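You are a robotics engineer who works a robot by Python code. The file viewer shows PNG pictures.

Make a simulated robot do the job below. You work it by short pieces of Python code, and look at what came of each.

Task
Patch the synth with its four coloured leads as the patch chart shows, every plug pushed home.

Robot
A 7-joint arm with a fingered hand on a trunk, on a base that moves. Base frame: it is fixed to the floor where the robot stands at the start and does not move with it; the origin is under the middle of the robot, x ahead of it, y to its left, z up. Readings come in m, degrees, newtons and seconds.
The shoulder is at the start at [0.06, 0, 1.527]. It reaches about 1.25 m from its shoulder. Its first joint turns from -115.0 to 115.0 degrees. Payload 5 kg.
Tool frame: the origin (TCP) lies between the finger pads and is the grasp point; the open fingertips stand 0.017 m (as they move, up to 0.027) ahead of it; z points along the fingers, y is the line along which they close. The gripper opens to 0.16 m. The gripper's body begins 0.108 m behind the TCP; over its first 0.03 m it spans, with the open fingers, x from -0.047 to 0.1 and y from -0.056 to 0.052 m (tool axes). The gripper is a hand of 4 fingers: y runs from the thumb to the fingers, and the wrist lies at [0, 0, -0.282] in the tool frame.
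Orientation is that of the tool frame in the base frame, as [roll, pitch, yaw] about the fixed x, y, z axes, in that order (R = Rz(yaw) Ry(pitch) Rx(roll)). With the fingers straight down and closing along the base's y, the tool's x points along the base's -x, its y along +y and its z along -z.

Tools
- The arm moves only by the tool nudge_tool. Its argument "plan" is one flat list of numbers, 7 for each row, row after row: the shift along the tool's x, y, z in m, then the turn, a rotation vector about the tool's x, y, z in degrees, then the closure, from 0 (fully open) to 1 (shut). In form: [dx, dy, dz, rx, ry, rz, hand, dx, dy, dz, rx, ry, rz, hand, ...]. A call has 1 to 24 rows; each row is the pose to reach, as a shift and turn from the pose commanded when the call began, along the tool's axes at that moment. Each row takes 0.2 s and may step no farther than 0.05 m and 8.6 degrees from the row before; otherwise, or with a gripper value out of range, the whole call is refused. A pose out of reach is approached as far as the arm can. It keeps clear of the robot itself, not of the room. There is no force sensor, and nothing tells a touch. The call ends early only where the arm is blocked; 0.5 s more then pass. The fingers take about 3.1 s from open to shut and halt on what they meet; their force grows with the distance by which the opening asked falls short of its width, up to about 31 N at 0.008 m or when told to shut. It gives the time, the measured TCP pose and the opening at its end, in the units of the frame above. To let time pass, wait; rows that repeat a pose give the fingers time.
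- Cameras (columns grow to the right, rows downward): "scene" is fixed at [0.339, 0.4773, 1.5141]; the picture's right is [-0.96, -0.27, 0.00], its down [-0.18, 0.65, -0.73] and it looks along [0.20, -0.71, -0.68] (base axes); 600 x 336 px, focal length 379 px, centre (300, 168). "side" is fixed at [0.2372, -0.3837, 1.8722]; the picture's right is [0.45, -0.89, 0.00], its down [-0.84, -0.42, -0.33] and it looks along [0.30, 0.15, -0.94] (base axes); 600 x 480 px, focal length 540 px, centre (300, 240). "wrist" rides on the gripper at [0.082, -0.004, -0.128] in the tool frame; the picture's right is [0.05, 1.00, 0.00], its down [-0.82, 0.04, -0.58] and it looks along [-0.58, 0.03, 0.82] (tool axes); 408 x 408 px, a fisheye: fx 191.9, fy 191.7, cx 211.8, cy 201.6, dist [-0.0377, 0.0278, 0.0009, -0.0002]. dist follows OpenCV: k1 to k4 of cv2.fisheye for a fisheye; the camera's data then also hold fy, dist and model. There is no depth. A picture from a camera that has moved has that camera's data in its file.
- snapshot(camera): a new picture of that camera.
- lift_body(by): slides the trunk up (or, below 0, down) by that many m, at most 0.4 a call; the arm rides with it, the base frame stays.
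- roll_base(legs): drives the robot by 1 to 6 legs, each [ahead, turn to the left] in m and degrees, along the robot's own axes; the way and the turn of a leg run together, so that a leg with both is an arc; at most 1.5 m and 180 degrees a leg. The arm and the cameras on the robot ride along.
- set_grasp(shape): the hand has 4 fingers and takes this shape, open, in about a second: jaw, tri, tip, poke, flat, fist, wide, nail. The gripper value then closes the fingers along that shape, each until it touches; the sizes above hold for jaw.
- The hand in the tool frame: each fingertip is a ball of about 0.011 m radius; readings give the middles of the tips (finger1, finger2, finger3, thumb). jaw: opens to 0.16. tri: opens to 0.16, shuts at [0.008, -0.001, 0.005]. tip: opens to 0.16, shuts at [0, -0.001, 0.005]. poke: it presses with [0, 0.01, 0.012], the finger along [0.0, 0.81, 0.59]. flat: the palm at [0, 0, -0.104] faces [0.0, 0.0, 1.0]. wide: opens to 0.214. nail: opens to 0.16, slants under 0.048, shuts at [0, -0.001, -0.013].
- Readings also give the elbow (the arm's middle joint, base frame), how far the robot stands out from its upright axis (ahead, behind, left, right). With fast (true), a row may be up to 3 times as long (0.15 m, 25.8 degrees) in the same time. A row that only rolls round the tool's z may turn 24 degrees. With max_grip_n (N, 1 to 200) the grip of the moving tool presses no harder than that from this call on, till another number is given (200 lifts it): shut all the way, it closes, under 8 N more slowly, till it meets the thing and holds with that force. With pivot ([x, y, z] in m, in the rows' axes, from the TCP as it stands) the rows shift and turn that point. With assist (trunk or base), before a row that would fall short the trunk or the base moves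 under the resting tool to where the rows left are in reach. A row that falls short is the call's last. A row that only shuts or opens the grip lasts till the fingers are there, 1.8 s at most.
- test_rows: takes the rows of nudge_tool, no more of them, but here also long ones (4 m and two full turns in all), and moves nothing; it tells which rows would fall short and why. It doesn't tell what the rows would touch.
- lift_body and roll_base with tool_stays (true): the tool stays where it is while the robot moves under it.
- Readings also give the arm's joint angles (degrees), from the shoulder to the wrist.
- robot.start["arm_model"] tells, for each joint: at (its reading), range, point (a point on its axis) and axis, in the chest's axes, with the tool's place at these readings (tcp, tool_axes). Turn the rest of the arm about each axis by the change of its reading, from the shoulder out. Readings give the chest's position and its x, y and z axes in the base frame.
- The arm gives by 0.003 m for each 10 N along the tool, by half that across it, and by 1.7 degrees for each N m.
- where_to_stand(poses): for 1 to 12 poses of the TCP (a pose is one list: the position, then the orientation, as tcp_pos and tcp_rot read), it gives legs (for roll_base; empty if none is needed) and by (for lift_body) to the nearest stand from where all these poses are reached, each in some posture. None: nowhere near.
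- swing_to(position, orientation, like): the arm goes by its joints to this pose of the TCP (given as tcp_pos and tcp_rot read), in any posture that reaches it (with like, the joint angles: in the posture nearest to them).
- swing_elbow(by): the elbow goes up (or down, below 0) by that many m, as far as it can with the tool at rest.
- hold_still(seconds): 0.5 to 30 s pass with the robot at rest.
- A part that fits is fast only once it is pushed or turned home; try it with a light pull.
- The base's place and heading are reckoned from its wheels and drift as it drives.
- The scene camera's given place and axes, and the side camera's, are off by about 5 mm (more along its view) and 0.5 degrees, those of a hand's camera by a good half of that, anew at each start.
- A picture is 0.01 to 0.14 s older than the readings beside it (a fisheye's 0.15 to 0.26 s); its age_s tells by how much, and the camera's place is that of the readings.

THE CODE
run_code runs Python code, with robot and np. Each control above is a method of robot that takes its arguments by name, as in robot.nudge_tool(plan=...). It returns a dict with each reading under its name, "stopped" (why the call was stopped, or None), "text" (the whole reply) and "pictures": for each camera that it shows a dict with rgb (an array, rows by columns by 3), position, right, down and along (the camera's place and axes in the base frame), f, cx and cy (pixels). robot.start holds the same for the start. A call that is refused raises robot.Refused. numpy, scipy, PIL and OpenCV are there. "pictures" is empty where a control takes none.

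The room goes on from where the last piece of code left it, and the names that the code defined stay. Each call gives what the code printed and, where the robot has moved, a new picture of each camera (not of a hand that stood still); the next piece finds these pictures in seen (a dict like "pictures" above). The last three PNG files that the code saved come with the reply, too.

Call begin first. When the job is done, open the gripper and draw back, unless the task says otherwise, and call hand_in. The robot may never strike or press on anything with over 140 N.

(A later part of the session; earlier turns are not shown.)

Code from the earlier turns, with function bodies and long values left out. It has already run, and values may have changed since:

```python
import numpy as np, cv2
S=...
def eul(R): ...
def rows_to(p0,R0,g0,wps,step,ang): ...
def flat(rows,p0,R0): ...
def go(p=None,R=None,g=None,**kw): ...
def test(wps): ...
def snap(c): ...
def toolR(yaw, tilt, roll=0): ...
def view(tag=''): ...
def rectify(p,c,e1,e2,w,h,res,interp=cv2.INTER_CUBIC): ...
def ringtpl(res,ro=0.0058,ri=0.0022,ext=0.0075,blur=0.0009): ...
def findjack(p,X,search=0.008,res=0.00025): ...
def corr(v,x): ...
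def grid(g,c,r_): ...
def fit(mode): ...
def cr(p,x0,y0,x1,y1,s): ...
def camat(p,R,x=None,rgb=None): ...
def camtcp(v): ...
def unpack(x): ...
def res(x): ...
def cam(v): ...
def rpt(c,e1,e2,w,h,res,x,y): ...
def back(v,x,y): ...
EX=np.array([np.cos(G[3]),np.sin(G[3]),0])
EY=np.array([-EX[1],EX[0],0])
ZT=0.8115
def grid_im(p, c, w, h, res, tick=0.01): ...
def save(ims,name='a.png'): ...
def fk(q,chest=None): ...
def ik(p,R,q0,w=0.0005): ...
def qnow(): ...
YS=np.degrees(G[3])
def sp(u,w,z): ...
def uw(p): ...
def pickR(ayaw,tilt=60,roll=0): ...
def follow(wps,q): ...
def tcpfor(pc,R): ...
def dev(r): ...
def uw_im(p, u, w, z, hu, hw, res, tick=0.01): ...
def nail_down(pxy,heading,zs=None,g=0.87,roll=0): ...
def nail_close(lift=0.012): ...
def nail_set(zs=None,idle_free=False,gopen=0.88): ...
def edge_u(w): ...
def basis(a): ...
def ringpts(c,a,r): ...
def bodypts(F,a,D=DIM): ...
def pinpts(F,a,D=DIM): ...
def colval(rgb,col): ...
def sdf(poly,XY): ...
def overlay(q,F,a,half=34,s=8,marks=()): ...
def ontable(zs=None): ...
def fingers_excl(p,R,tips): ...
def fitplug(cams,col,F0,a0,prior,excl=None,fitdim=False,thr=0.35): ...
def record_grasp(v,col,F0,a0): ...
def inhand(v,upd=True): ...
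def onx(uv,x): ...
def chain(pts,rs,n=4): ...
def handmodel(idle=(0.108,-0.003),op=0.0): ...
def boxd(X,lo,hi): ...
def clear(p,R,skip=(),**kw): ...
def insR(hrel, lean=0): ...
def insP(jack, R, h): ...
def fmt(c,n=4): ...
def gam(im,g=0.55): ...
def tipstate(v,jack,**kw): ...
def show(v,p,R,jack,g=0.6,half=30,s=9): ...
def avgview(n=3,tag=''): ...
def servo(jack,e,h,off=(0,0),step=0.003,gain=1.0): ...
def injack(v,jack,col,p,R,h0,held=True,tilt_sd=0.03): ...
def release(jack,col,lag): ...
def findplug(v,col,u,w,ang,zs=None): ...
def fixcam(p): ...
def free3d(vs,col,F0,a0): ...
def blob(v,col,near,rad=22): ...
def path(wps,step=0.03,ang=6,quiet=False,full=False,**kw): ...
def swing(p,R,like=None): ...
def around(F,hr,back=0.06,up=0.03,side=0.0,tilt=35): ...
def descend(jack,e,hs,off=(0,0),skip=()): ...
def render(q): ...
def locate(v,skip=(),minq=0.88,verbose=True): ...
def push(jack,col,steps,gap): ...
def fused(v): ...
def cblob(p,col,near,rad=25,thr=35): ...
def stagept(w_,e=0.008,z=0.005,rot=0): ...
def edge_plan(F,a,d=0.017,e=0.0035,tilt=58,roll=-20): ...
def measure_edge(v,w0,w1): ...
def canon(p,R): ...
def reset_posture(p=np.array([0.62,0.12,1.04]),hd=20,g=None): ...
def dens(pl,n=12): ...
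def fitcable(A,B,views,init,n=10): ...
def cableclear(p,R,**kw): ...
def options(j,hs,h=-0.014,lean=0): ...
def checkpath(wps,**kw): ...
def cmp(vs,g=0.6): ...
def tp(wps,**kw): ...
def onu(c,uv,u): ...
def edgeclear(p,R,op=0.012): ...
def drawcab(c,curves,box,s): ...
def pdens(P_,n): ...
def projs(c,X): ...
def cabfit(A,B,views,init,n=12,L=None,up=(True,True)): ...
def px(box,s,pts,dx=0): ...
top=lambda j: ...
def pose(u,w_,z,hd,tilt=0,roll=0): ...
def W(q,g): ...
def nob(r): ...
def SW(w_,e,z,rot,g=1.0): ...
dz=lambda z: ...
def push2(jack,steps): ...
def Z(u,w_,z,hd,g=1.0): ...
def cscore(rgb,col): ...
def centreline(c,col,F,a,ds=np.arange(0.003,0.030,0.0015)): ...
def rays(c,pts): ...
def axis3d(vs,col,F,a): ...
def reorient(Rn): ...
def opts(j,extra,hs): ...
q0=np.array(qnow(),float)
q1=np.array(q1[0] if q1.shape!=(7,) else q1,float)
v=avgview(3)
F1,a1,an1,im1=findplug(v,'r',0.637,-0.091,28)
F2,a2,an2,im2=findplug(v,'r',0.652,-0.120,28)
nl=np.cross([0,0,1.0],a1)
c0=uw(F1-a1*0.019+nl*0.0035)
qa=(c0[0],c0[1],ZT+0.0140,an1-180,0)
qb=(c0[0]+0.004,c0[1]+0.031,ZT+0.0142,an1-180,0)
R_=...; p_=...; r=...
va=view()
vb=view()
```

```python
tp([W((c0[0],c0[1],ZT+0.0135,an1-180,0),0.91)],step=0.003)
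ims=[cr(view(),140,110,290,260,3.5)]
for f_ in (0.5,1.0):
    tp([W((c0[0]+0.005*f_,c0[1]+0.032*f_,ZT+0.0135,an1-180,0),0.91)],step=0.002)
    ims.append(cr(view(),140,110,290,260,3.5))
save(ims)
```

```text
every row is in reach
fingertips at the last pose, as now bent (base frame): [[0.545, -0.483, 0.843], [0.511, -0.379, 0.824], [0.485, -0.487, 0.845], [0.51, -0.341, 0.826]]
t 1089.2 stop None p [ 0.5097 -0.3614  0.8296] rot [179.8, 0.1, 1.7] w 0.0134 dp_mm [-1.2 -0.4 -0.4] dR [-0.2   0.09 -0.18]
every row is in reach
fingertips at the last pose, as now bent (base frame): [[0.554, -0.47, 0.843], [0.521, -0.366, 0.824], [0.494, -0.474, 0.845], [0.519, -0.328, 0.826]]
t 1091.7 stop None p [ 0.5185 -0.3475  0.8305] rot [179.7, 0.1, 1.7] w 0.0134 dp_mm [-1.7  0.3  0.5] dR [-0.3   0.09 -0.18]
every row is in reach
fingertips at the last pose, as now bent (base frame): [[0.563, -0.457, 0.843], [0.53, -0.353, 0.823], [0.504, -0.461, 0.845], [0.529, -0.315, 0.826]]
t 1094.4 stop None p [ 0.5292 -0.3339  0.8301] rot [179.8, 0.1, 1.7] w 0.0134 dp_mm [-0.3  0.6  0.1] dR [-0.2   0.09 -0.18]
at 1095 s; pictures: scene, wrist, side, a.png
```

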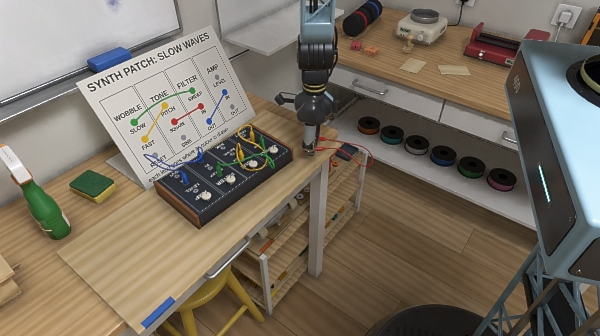

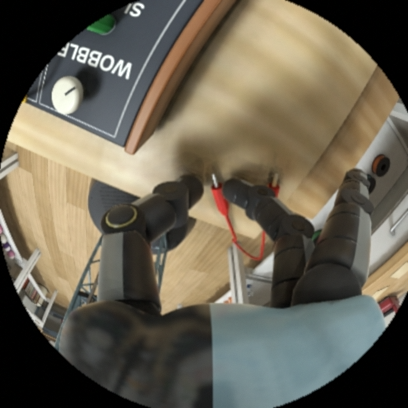

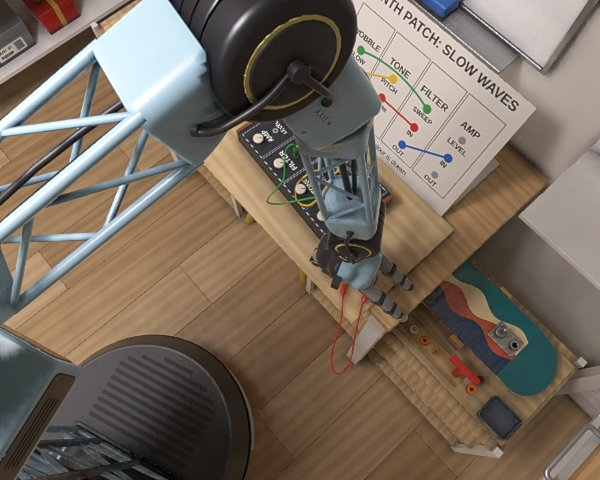

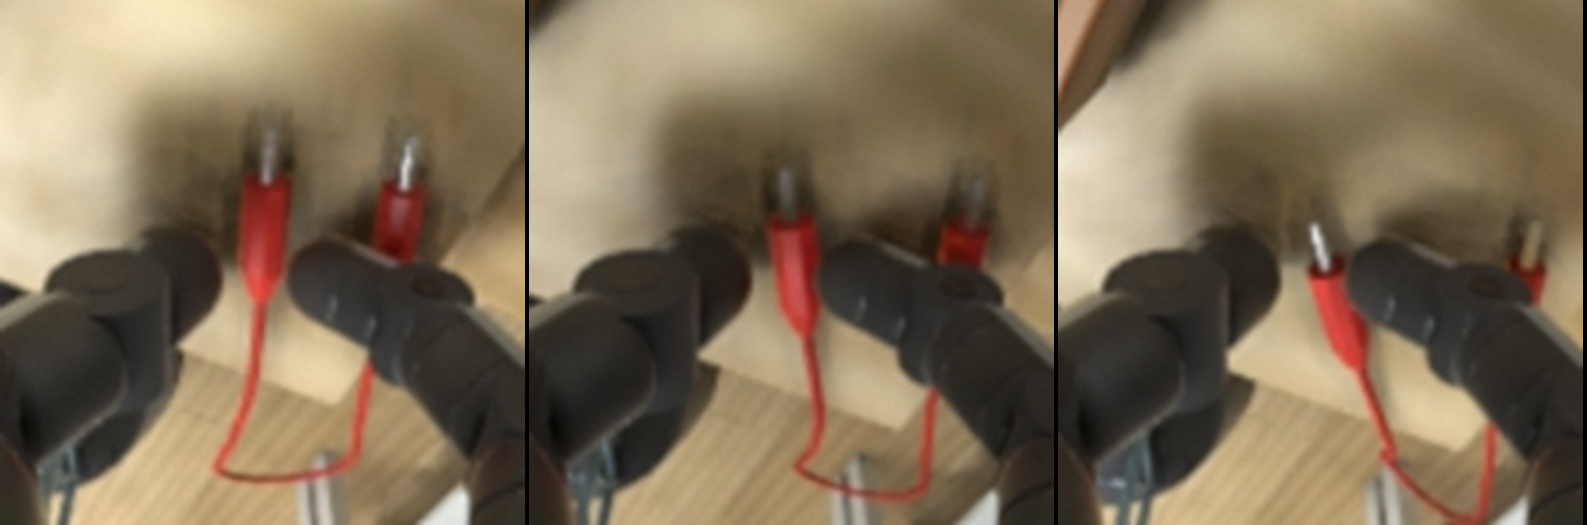

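```python
cq=(c0[0]+0.005+0.001,c0[1]+0.032-0.002)
tp([W((cq[0],cq[1],ZT+0.015,an1-180,0),0.91),W((cq[0],cq[1],ZT+0.04,an1-180,0),0.91),W((0.615,-0.085,ZT+0.065,-145,0),0.8)],step=0.008)
v=avgview(3)
F1,a1,an1,im1=findplug(v,'r',0.624,-0.072,46)
F2,a2,an2,im2=findplug(v,'r',0.652,-0.120,28)
save([im1,im2,uw_im(cam(v),0.62,-0.09,ZT+0.005,0.16,0.18,0.0003)])
```

```text
every row is in reach
fingertips at the last pose, as now bent (base frame): [[0.563, -0.466, 0.894], [0.517, -0.367, 0.874], [0.504, -0.477, 0.896], [0.511, -0.329, 0.877]]
t 1097.1 stop None p [ 0.5145 -0.3491  0.8817] rot [179.8, -0.1, 8.8] w 0.0308 dp_mm [ 0.  -0.4  0.2] dR [-0.18 -0.13 -0.01]
face [ 0.6231 -0.0787  0.8165] dir 47.1 bias 0.54
face [ 0.6488 -0.1173  0.8165] dir 31.0 bias 0.42
at 1098 s; pictures: scene, wrist, side, a.png
```

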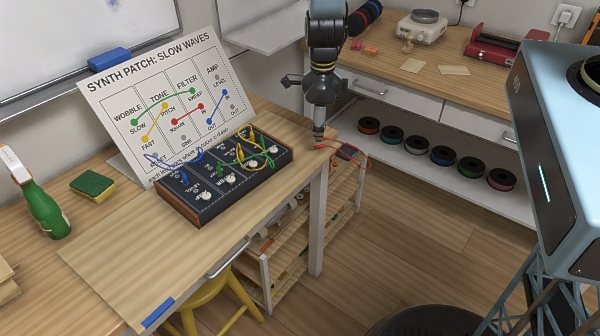

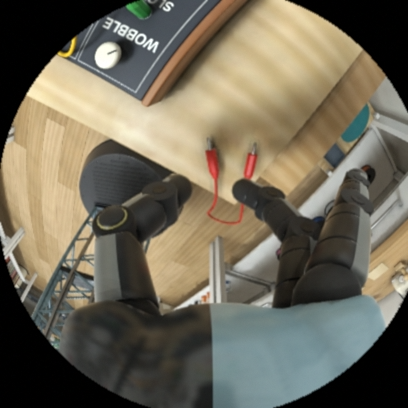

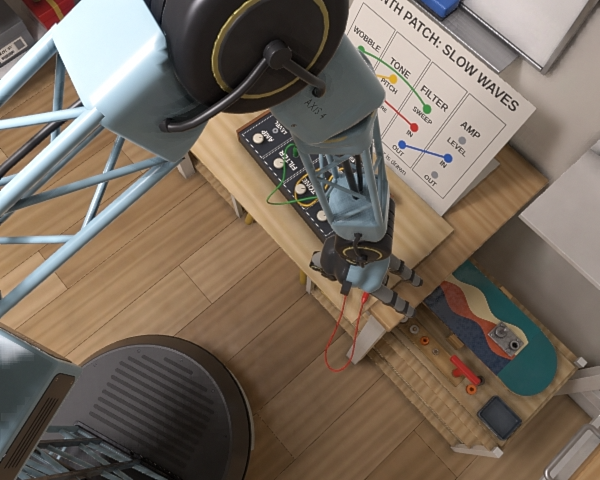

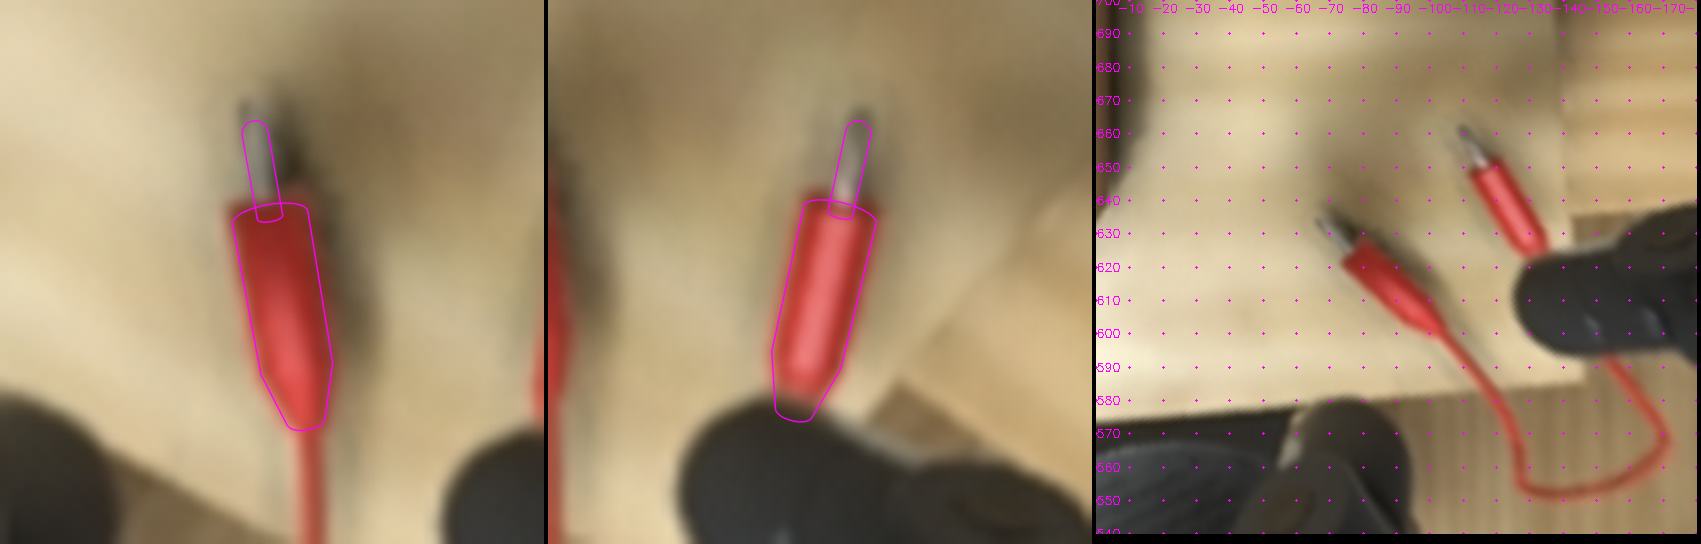

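```python
hd=-99
tp([W((0.62,-0.085,0.91,-125,0),0.8),W((0.62,-0.085,0.92,hd,0),0.8)],step=0.015)
robot.set_grasp(shape='nail'); S['g']=0
go(g=0.8); robot.hold_still(seconds=1.0)
tp([W((0.615,-0.09,0.87,hd,0),0.8)],step=0.015)
v=avgview(3)
F1,a1,an1,im1=findplug(v,'r',0.623,-0.079,47)
F2,a2,an2,im2=findplug(v,'r',0.649,-0.117,31)
pn=F1-a1*0.011; R_=toolR(YS+hd,0)
for nm,X in (('r2 tip',F2+a2*0.014),('r2 face',F2),('r2 mid',F2-a2*0.016)): print(nm,np.round(R_.T@(X-pn)*1000,1))
print(fmt(nob(clear(np.array([pn[0],pn[1],ZT+0.002]),R_,op=0.01))),S['last']['elbow'],S['last']['joint angles'])
save([im1,im2])
```

```text
every row is in reach
fingertips at the last pose, as now bent (base frame): [[0.637, -0.397, 0.938], [0.542, -0.366, 0.918], [0.604, -0.447, 0.94], [0.496, -0.334, 0.921]]
t 1102.6 stop None p [ 0.5197 -0.3507  0.9246] rot [180.0, 0.2, 55.1] w 0.0308 dp_mm [ 0.1 -0.2 -0.4] dR [-0.16  0.11  0.29]
t 1107.3 stop None p [ 0.5196 -0.351   0.9246] rot [180.0, 0.2, 55.0] w 0.0328 dp_mm [-0.  -0.5 -0.4] dR [-0.16  0.11  0.19]
every row is in reach
fingertips at the last pose, as now bent (base frame): [[0.632, -0.4, 0.89], [0.534, -0.368, 0.887], [0.598, -0.45, 0.89], [0.489, -0.336, 0.889]]
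t 1109.4 stop None p [ 0.5128 -0.3536  0.8722] rot [-179.9, 0.2, 55.0] w 0.0324 dp_mm [-0.1 -0.8 -2.8] dR [-0.11  0.2   0.19]
face [ 0.6163 -0.0965  0.8165] dir 67.2 bias 0.96
face [ 0.6469 -0.1247  0.8165] dir 54.1 bias 0.29
r2 tip [ 0.2 43.6  0. ]
r2 face [-12.3  37.3   0. ]
r2 mid [-26.6  30.1   0. ]
cam-synth 69 f1-synth 75 cam-knob0 79 cam-SLOW 93 [0.4287, -0.2597, 1.6016] [35.1, 59.3, -3.3, 110.7, 14.9, 10.3, -16.4]
at 1110 s; pictures: scene, wrist, side, a.png
```

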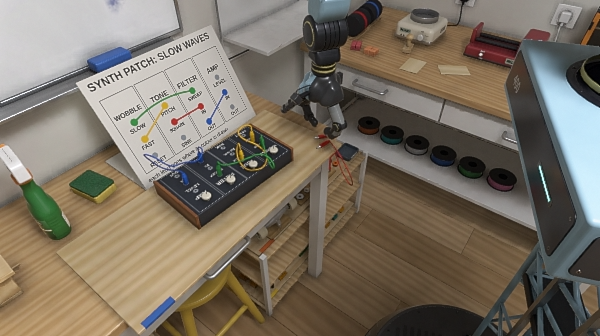

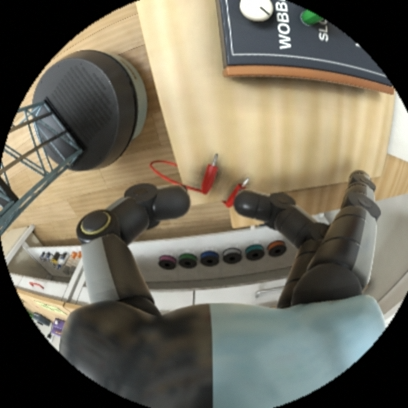

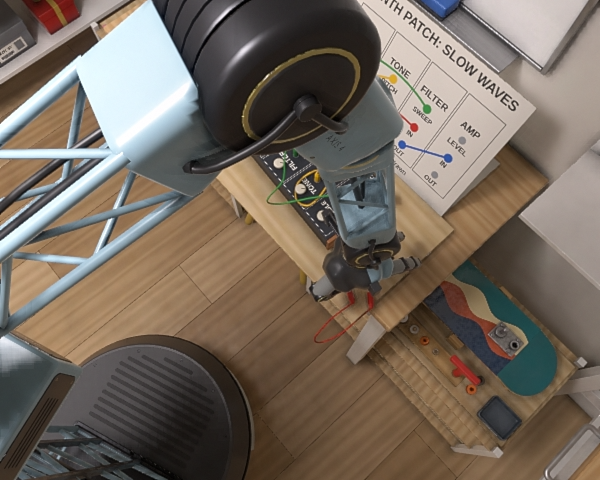

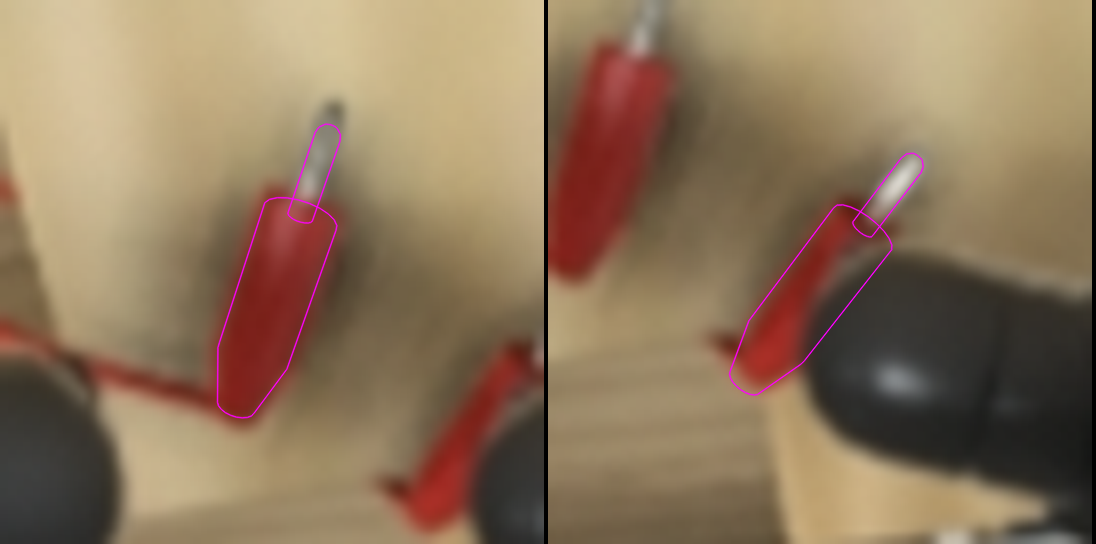

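```python
v2=view(); sc_=snap('scene'); sd_=snap('side')
save([cr(v,140,140,270,230,4),cr(v2,140,140,270,230,4)],'c.png')
save([cr(sc_,305,120,375,200,7),cr(sd_,300,280,390,360,7)])
```

```text
at 1110 s; pictures: scene, wrist, side, c.png, a.png
```

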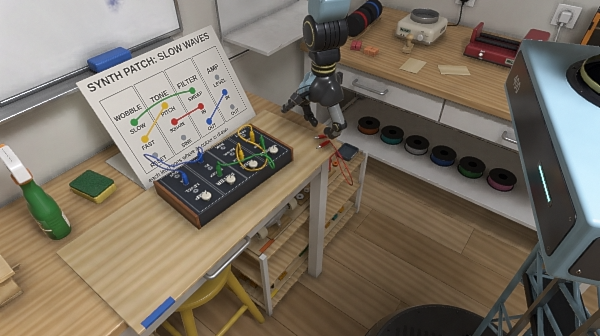

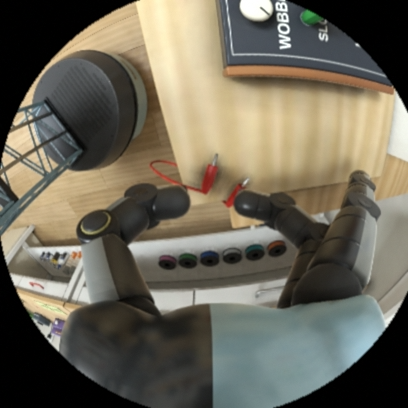

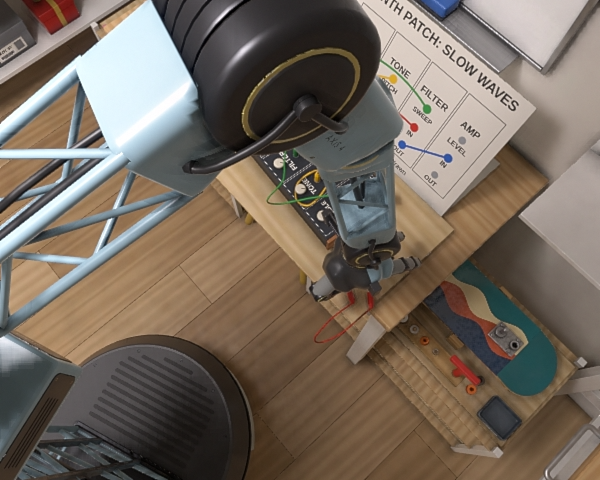

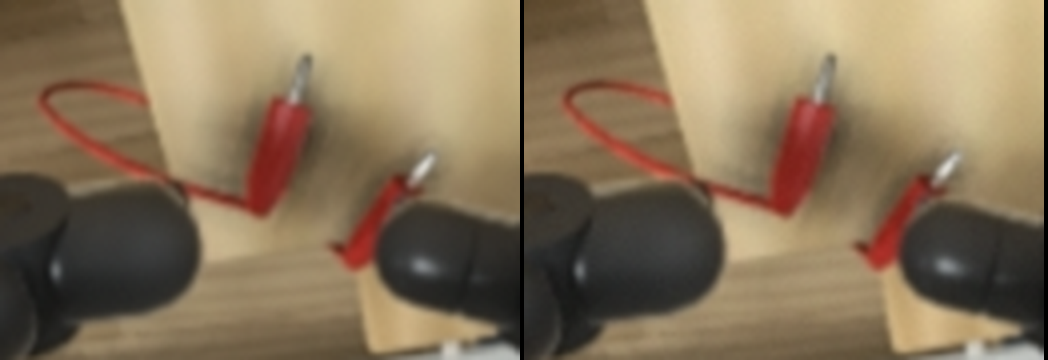

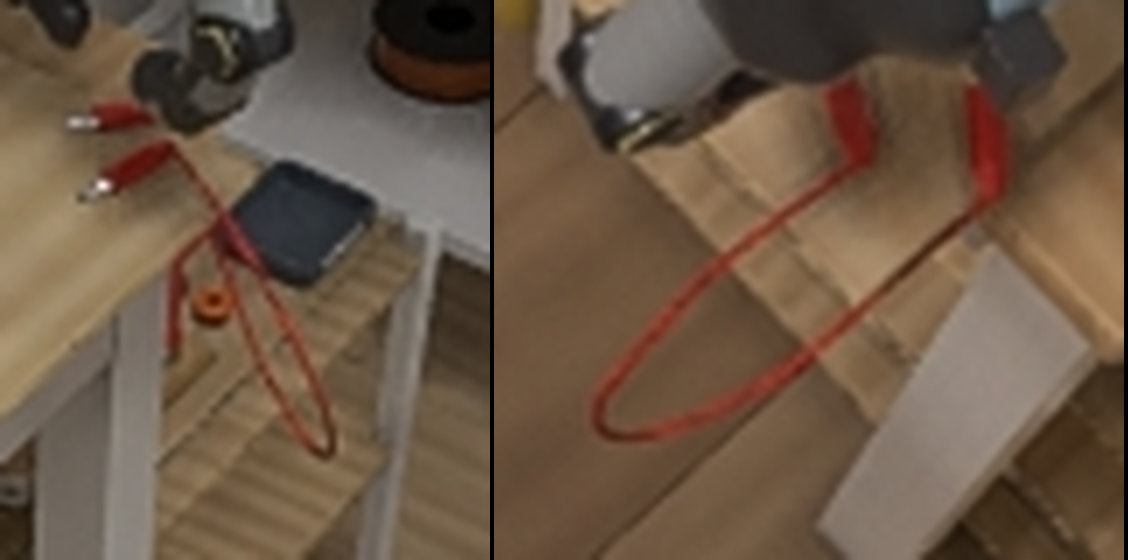

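```python
ps=px((305,120),7,[(172,150),(205,190),(250,260),(295,340),(325,410),(332,445),(325,455),(300,435),(265,380),(235,310),(217,245)])
pd_=px((300,280),7,[(862,162),(790,210),(700,280),(630,360),(598,410),(605,432),(650,437),(740,400),(830,340),(920,255),(988,197)],494)
pw=px((140,140),4,[(250,205),(180,190),(110,160),(60,122),(43,100),(60,87),(110,88),(150,102)])
A_=F1-a1*0.033; B_=F2-a2*0.033
Cr=cabfit(A_,B_,[(cam(v2),pw),(fixcam(sc_),ps),(fixcam(sd_),pd_)],[sp(0.57,-0.12,0.81),sp(0.53,-0.11,0.77),sp(0.50,-0.11,0.72),sp(0.54,-0.13,0.74),sp(0.59,-0.145,0.79)],up=(False,False))
d=np.r_[0,np.cumsum(np.linalg.norm(np.diff(Cr,axis=0),axis=1))]
for i in range(0,90,4): print(round(d[i],3),uw(Cr[i]))
save([drawcab(fixcam(sc_),[Cr],(305,120,375,200),6),drawcab(fixcam(sd_),[Cr],(300,280,390,360),6),drawcab(cam(v2),[Cr],(140,140,270,230),4)])
```

```text
cost 13.7 len 0.365
0.0 [ 0.6035 -0.1269  0.8165]
0.016 [ 0.6071 -0.1185  0.8285]
0.026 [ 0.5972 -0.1158  0.8279]
0.043 [ 0.5827 -0.1145  0.8206]
0.061 [ 0.5683 -0.1132  0.81  ]
0.08 [ 0.5545 -0.1126  0.7964]
0.1 [ 0.5418 -0.1131  0.7805]
0.121 [ 0.5306 -0.1146  0.7634]
0.141 [ 0.5212 -0.1168  0.7463]
0.158 [ 0.5147 -0.1192  0.7305]
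0.172 [ 0.5126 -0.1217  0.7172]
0.182 [ 0.5158 -0.124   0.7077]
0.192 [ 0.5235 -0.1268  0.7025]
0.204 [ 0.5348 -0.1305  0.7021]
0.219 [ 0.548  -0.1347  0.7065]
0.235 [ 0.5611 -0.1385  0.7158]
0.253 [ 0.5727 -0.1411  0.7295]
0.273 [ 0.5836 -0.1426  0.7456]
0.292 [ 0.5945 -0.1433  0.7619]
0.312 [ 0.6062 -0.1435  0.7775]
0.331 [ 0.6189 -0.143   0.792 ]
0.348 [ 0.6299 -0.1434  0.8049]
0.36 [ 0.6303 -0.1488  0.8147]
at 1110 s; pictures: a.png
```

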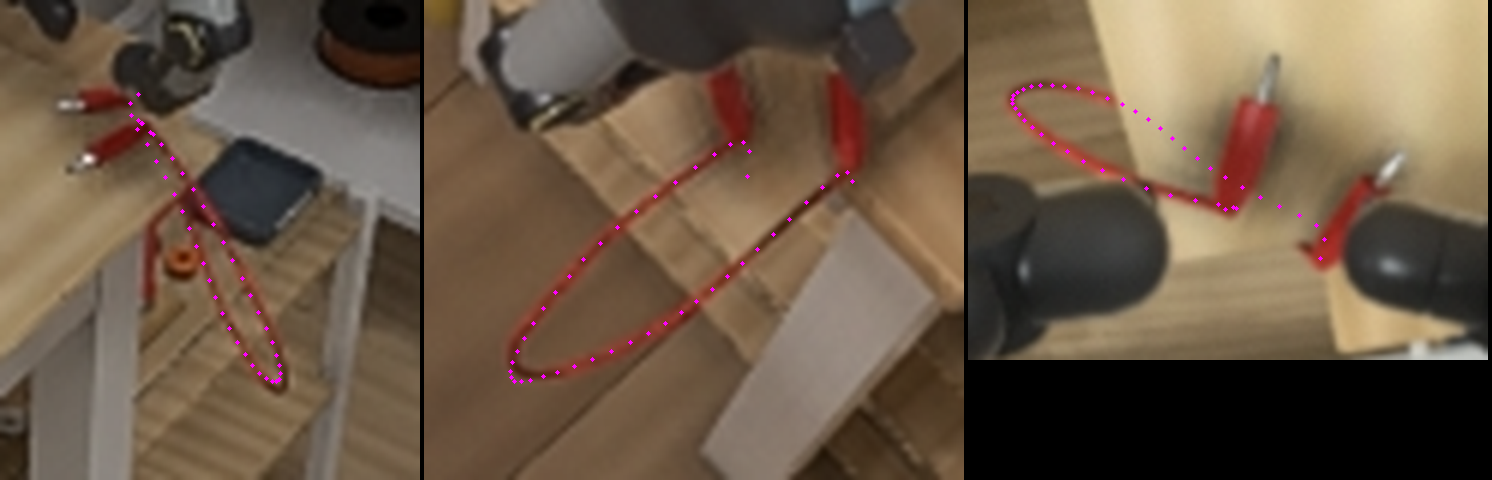

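```python
Rr=toolR(YS-180,-35)
Xc=sp(0.547,-0.113,0.787)
pr=Xc+Rr[:,2]*0.028
print(uw(pr),np.round([Rr[:,2]@EX,Rr[:,2]@EY,Rr[2,2]],2),edgeclear(pr,Rr,0.014))
wps=[(sp(0.56,-0.11,0.885),toolR(YS-150,-20),0.8),(pr-Rr[:,2]*0.07,Rr,0.8)]
tp(wps,step=0.03,ang=8)
v=view(); sc_=snap('scene'); sd_=snap('side')
print(S['last']['elbow'],S['last']['joint angles'])
save([drawcab(cam(v),[Cr],(140,100,290,260),4),drawcab(fixcam(sc_),[Cr],(300,115,380,200),7)])
```

```text
[ 0.5631 -0.113   0.7641] [ 0.57  0.   -0.82] f1-slab -1 thumb-slab 16 f1-table 22 f2-slab 25
every row is in reach
fingertips at the last pose, as now bent (base frame): [[0.378, -0.452, 0.851], [0.402, -0.353, 0.831], [0.334, -0.43, 0.816], [0.425, -0.303, 0.833]]
t 1113.2 stop None p [ 0.4189 -0.3331  0.8228] rot [-179.9, -34.9, -26.2] w 0.0325 dp_mm [-0.4 -0.9  1.4] dR [0.12 0.05 0.05]
[0.0146, -0.4977, 1.3509] [98.6, 89.5, 37.2, 131.9, 4.5, -51.6, 11.4]
at 1114 s; pictures: scene, wrist, side, a.png
```

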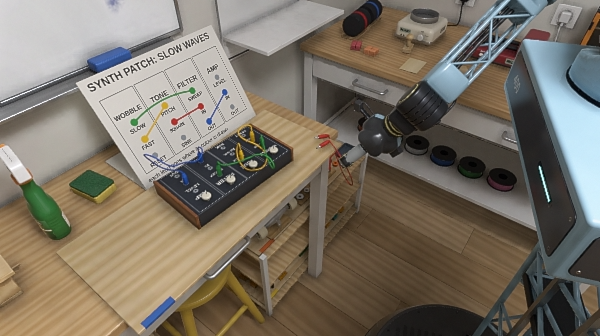

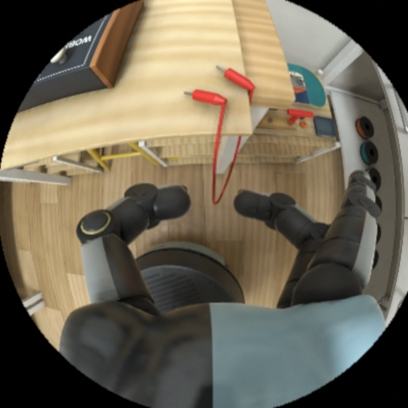

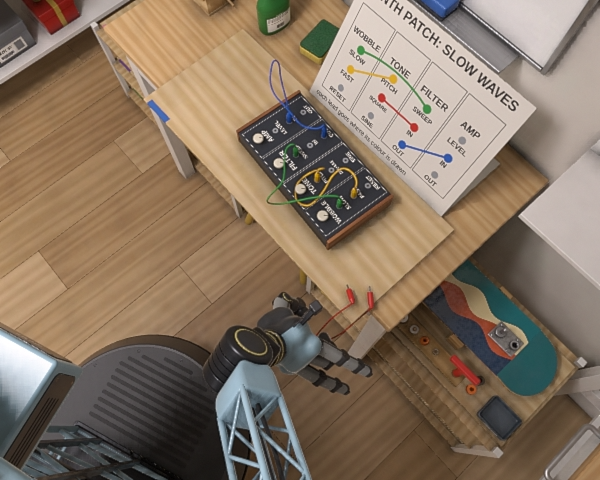

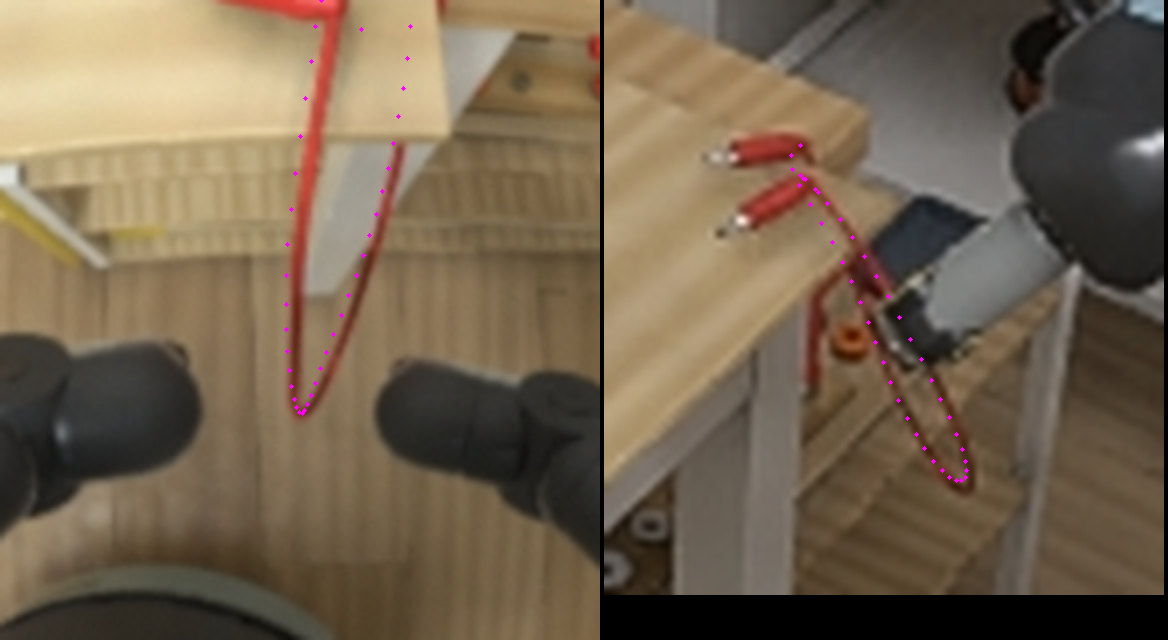

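```python
pr=pr-EY*0.002
tp([(pr,Rr,0.8)],step=0.02)
va=view()
go(g=1.0,max_grip_n=6)
vb=view(); sc_=snap('scene')
print(S['last']['elbow'],S['last']['gripper_width'])
save([cr(va,140,100,290,280,3.5),cr(vb,140,100,290,280,3.5),cr(sc_,300,115,380,200,7)])
```

```text
every row is in reach
fingertips at the last pose, as now bent (base frame): [[0.413, -0.471, 0.794], [0.437, -0.372, 0.774], [0.369, -0.449, 0.759], [0.46, -0.322, 0.776]]
t 1115.0 stop None p [ 0.4522 -0.3521  0.767 ] rot [179.9, -34.9, -25.9] w 0.0325 dp_mm [-2.3 -0.4  2.9] dR [-0.03  0.13  0.23]
t 1117.7 stop None p [ 0.4514 -0.3508  0.7654] rot [179.9, -34.9, -25.9] w 0.0001 dp_mm [-3.1  0.9  1.3] dR [-0.03  0.13  0.23]
[0.0428, -0.4978, 1.3117] 0.0001
at 1118 s; pictures: scene, wrist, side, a.png
```

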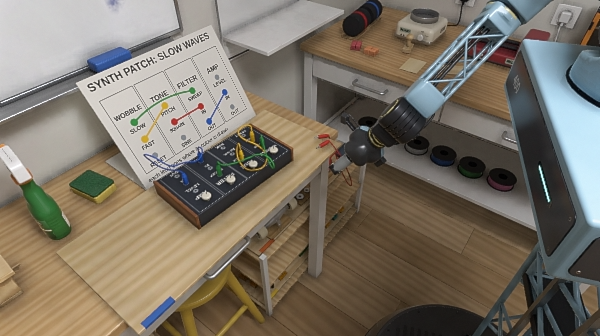

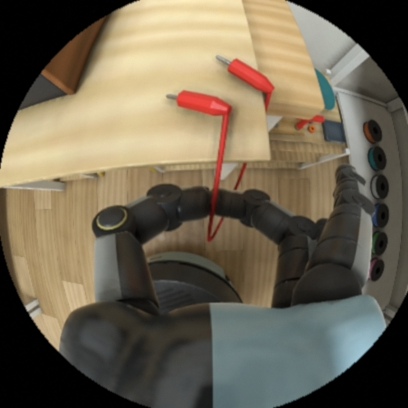

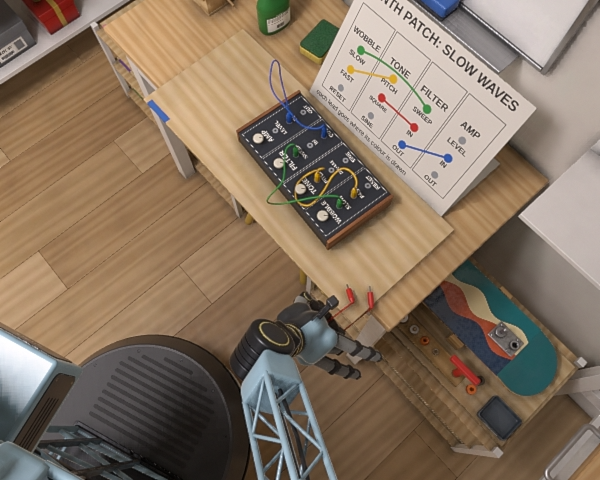

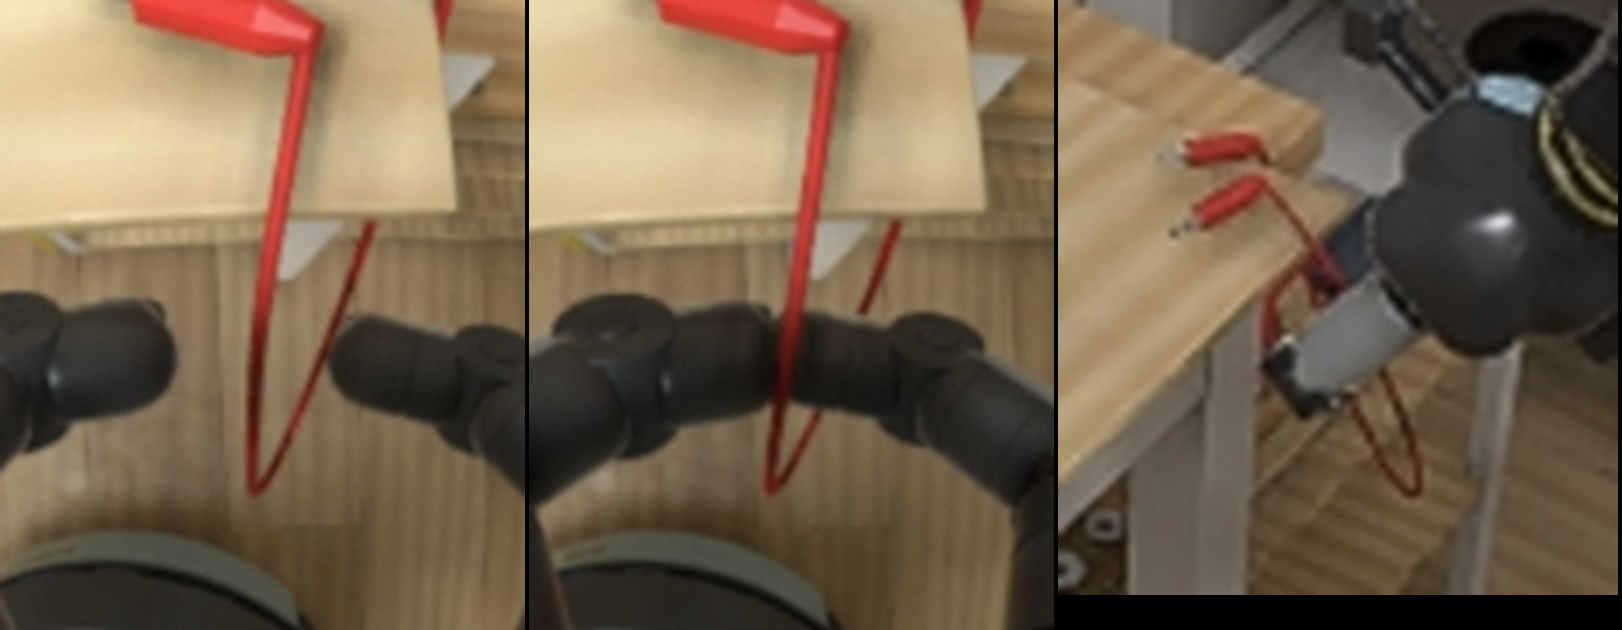

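```python
def TC(u,w_,z,tl=-35,hd=-180,g=1.0):
    R_=toolR(YS+hd,tl); return (sp(u,w_,z)+R_[:,2]*0.0125,R_,g)
w1=[TC(0.545,-0.118,0.752),TC(0.533,-0.124,0.724)]
w2=[TC(0.510,-0.145,0.745),TC(0.492,-0.155,0.79,-30),TC(0.490,-0.155,0.84,-25),TC(0.515,-0.15,0.90,-15),TC(0.56,-0.14,0.938,-5),TC(0.615,-0.12,0.955,0)]
r=test([(a_,b_) for a_,b_,c_ in w1+w2])
tp(w1,step=0.012)
va=view(); sc_=snap('scene'); sd_=snap('side')
print(S['last']['elbow'],S['last']['joint angles'])
save([cr(va,140,60,300,260,3.2),cr(sc_,300,115,380,200,7)])
```

```text
every row is in reach
fingertips at the last pose, as now bent (base frame): [[0.477, -0.492, 0.947], [0.496, -0.385, 0.955], [0.423, -0.466, 0.947], [0.504, -0.369, 0.957]]
every row is in reach
fingertips at the last pose, as now bent (base frame): [[0.401, -0.459, 0.734], [0.421, -0.352, 0.724], [0.357, -0.438, 0.7], [0.427, -0.336, 0.725]]
t 1119.8 stop None p [ 0.4299 -0.351   0.7132] rot [179.8, -34.9, -26.0] w 0.0001 dp_mm [-0.1 -1.3 -0.6] dR [-0.1   0.16  0.08]
[0.0235, -0.485, 1.2646] [97.2, 99.6, 33.3, 118.5, -2.0, -47.2, 11.9]
at 1120 s; pictures: scene, wrist, side, a.png
```

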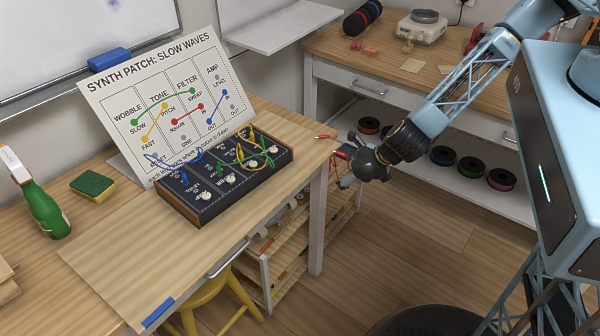

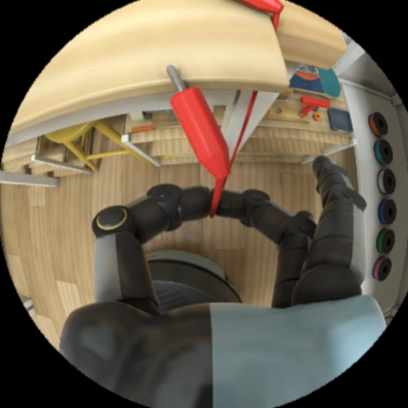

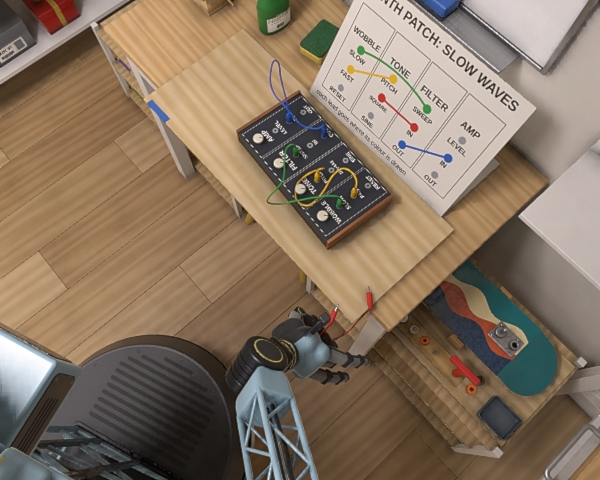

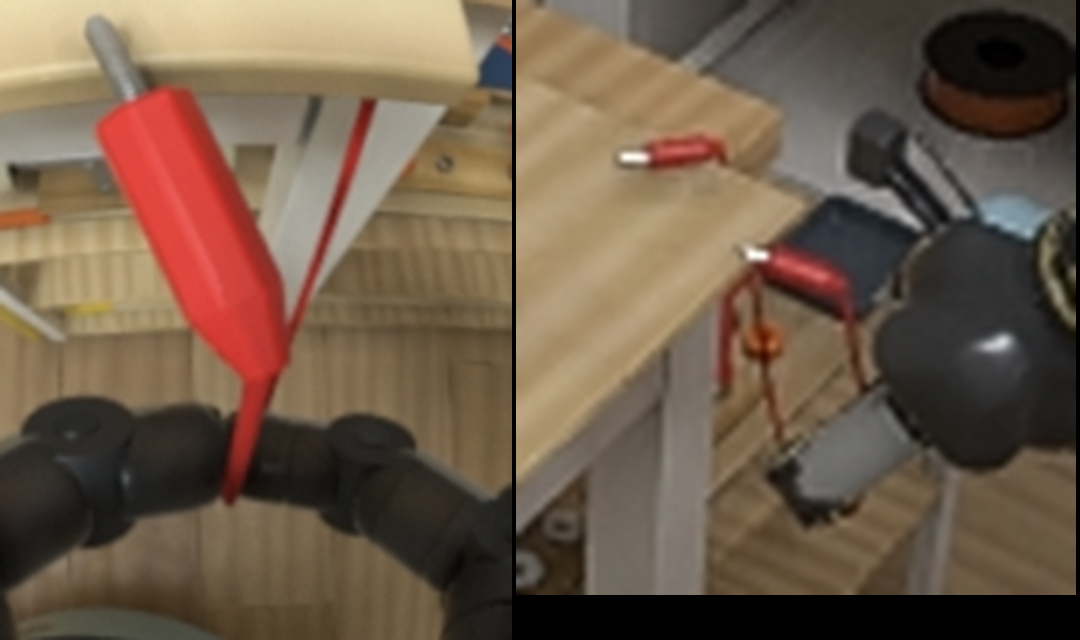

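```python
tp(w2[:3],step=0.012)
va=view(); sc_=snap('scene'); sd_=snap('side')
print(S['last']['elbow'],S['last']['joint angles'],S['last']['gripper_width'])
save([cr(va,140,60,300,280,3),cr(sc_,290,105,400,215,6)])
```

```text
every row is in reach
fingertips at the last pose, as now bent (base frame): [[0.361, -0.455, 0.837], [0.369, -0.36, 0.84], [0.312, -0.431, 0.811], [0.375, -0.345, 0.841]]
t 1126.3 stop None p [ 0.3766 -0.3581  0.8294] rot [-179.8, -25.2, -26.5] w 0.0001 dp_mm [ 0.6 -0.4  0.7] dR [ 0.07 -0.26 -0.22]
[0.0622, -0.4968, 1.4517] [92.4, 78.1, 32.0, 131.2, 14.0, -40.8, 16.2] 0.0001
at 1127 s; pictures: scene, wrist, side, a.png
```

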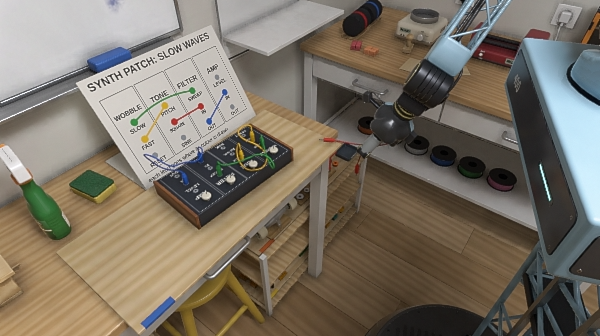

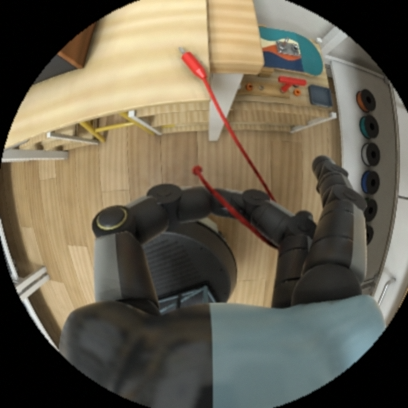

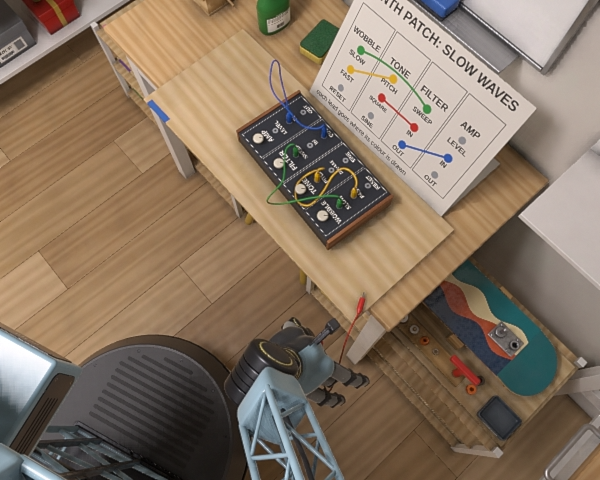

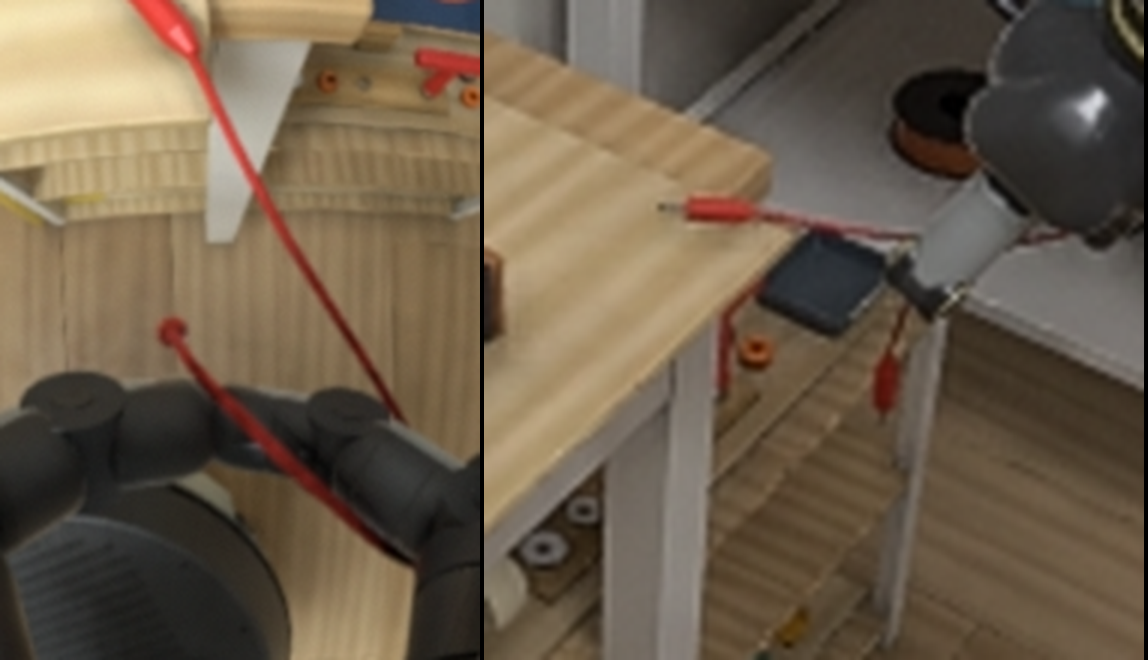

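```python
w3=[TC(0.505,-0.15,0.905,-15),TC(0.55,-0.13,0.96,-5),TC(0.62,-0.09,0.985,0),TC(0.67,-0.065,0.995,0)]
tp(w3,step=0.01,ang=4)
va=view(); sc_=snap('scene'); sd_=snap('side')
print(S['last']['elbow'],S['last']['joint angles'],S['last']['gripper_width'])
save([cr(va,130,80,330,280,3),cr(sc_,270,50,380,170,5)])
```

```text
every row is in reach
fingertips at the last pose, as now bent (base frame): [[0.558, -0.452, 0.977], [0.57, -0.359, 0.995], [0.504, -0.425, 0.978], [0.577, -0.344, 0.997]]
t 1136.6 stop None p [ 0.5714 -0.3546  0.9821] rot [179.9, -0.1, -26.3] w 0.0001 dp_mm [-1.1 -0.6 -0.4] dR [-0.13 -0.05 -0.11]
[0.4777, -0.098, 1.6371] [9.8, 55.3, -31.9, 108.3, 53.5, 32.6, 38.4] 0.0001
at 1137 s; pictures: scene, wrist, side, a.png
```

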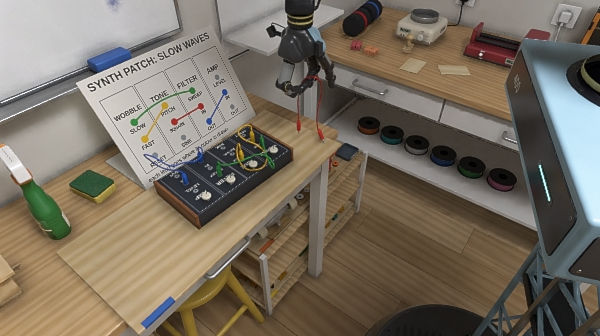

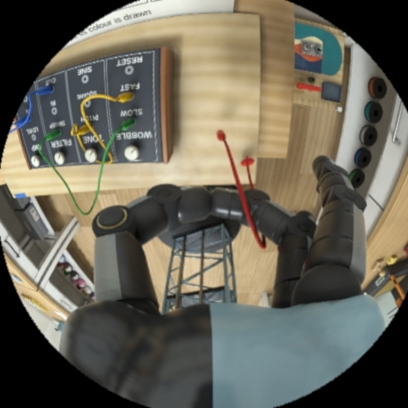

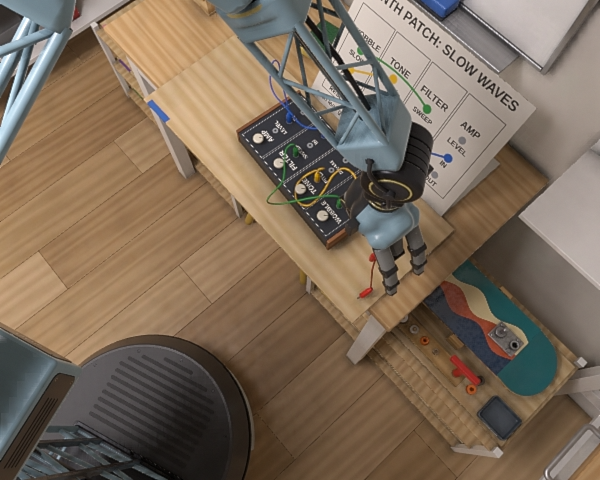

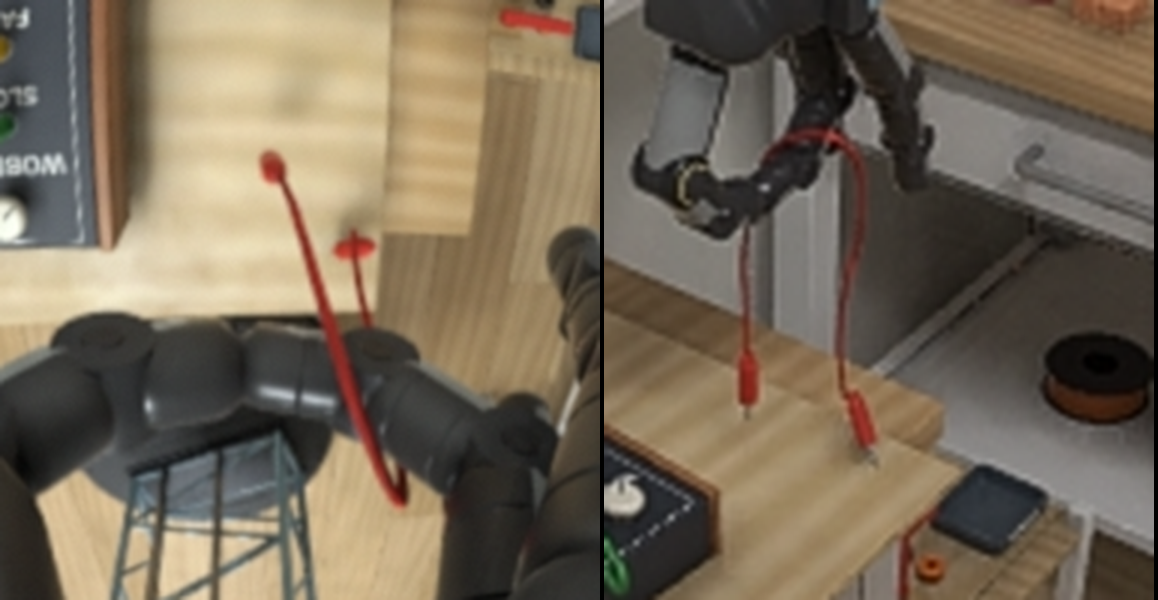

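```python
tp([TC(0.67,-0.065,1.10,0),TC(0.68,-0.05,1.19,0,-170)],step=0.012,ang=4)
va=view(); sc_=snap('scene')
print(S['last']['elbow'],S['last']['joint angles'])
save([cr(va,130,80,330,280,3),cr(sc_,230,0,360,130,4.5)])
```

```text
every row is in reach
fingertips at the last pose, as now bent (base frame): [[0.591, -0.444, 1.172], [0.587, -0.35, 1.189], [0.533, -0.427, 1.172], [0.591, -0.335, 1.191]]
t 1142.4 stop None p [ 0.5891 -0.345   1.1774] rot [-179.9, -0.2, -16.4] w 0.0001 dp_mm [ 1.   0.  -0.1] dR [ 0.04 -0.22 -0.21]
[0.4062, -0.0271, 1.7459] [-0.2, 40.2, -44.4, 108.1, 37.9, 47.4, 42.1]
at 1143 s; pictures: scene, wrist, side, a.png
```

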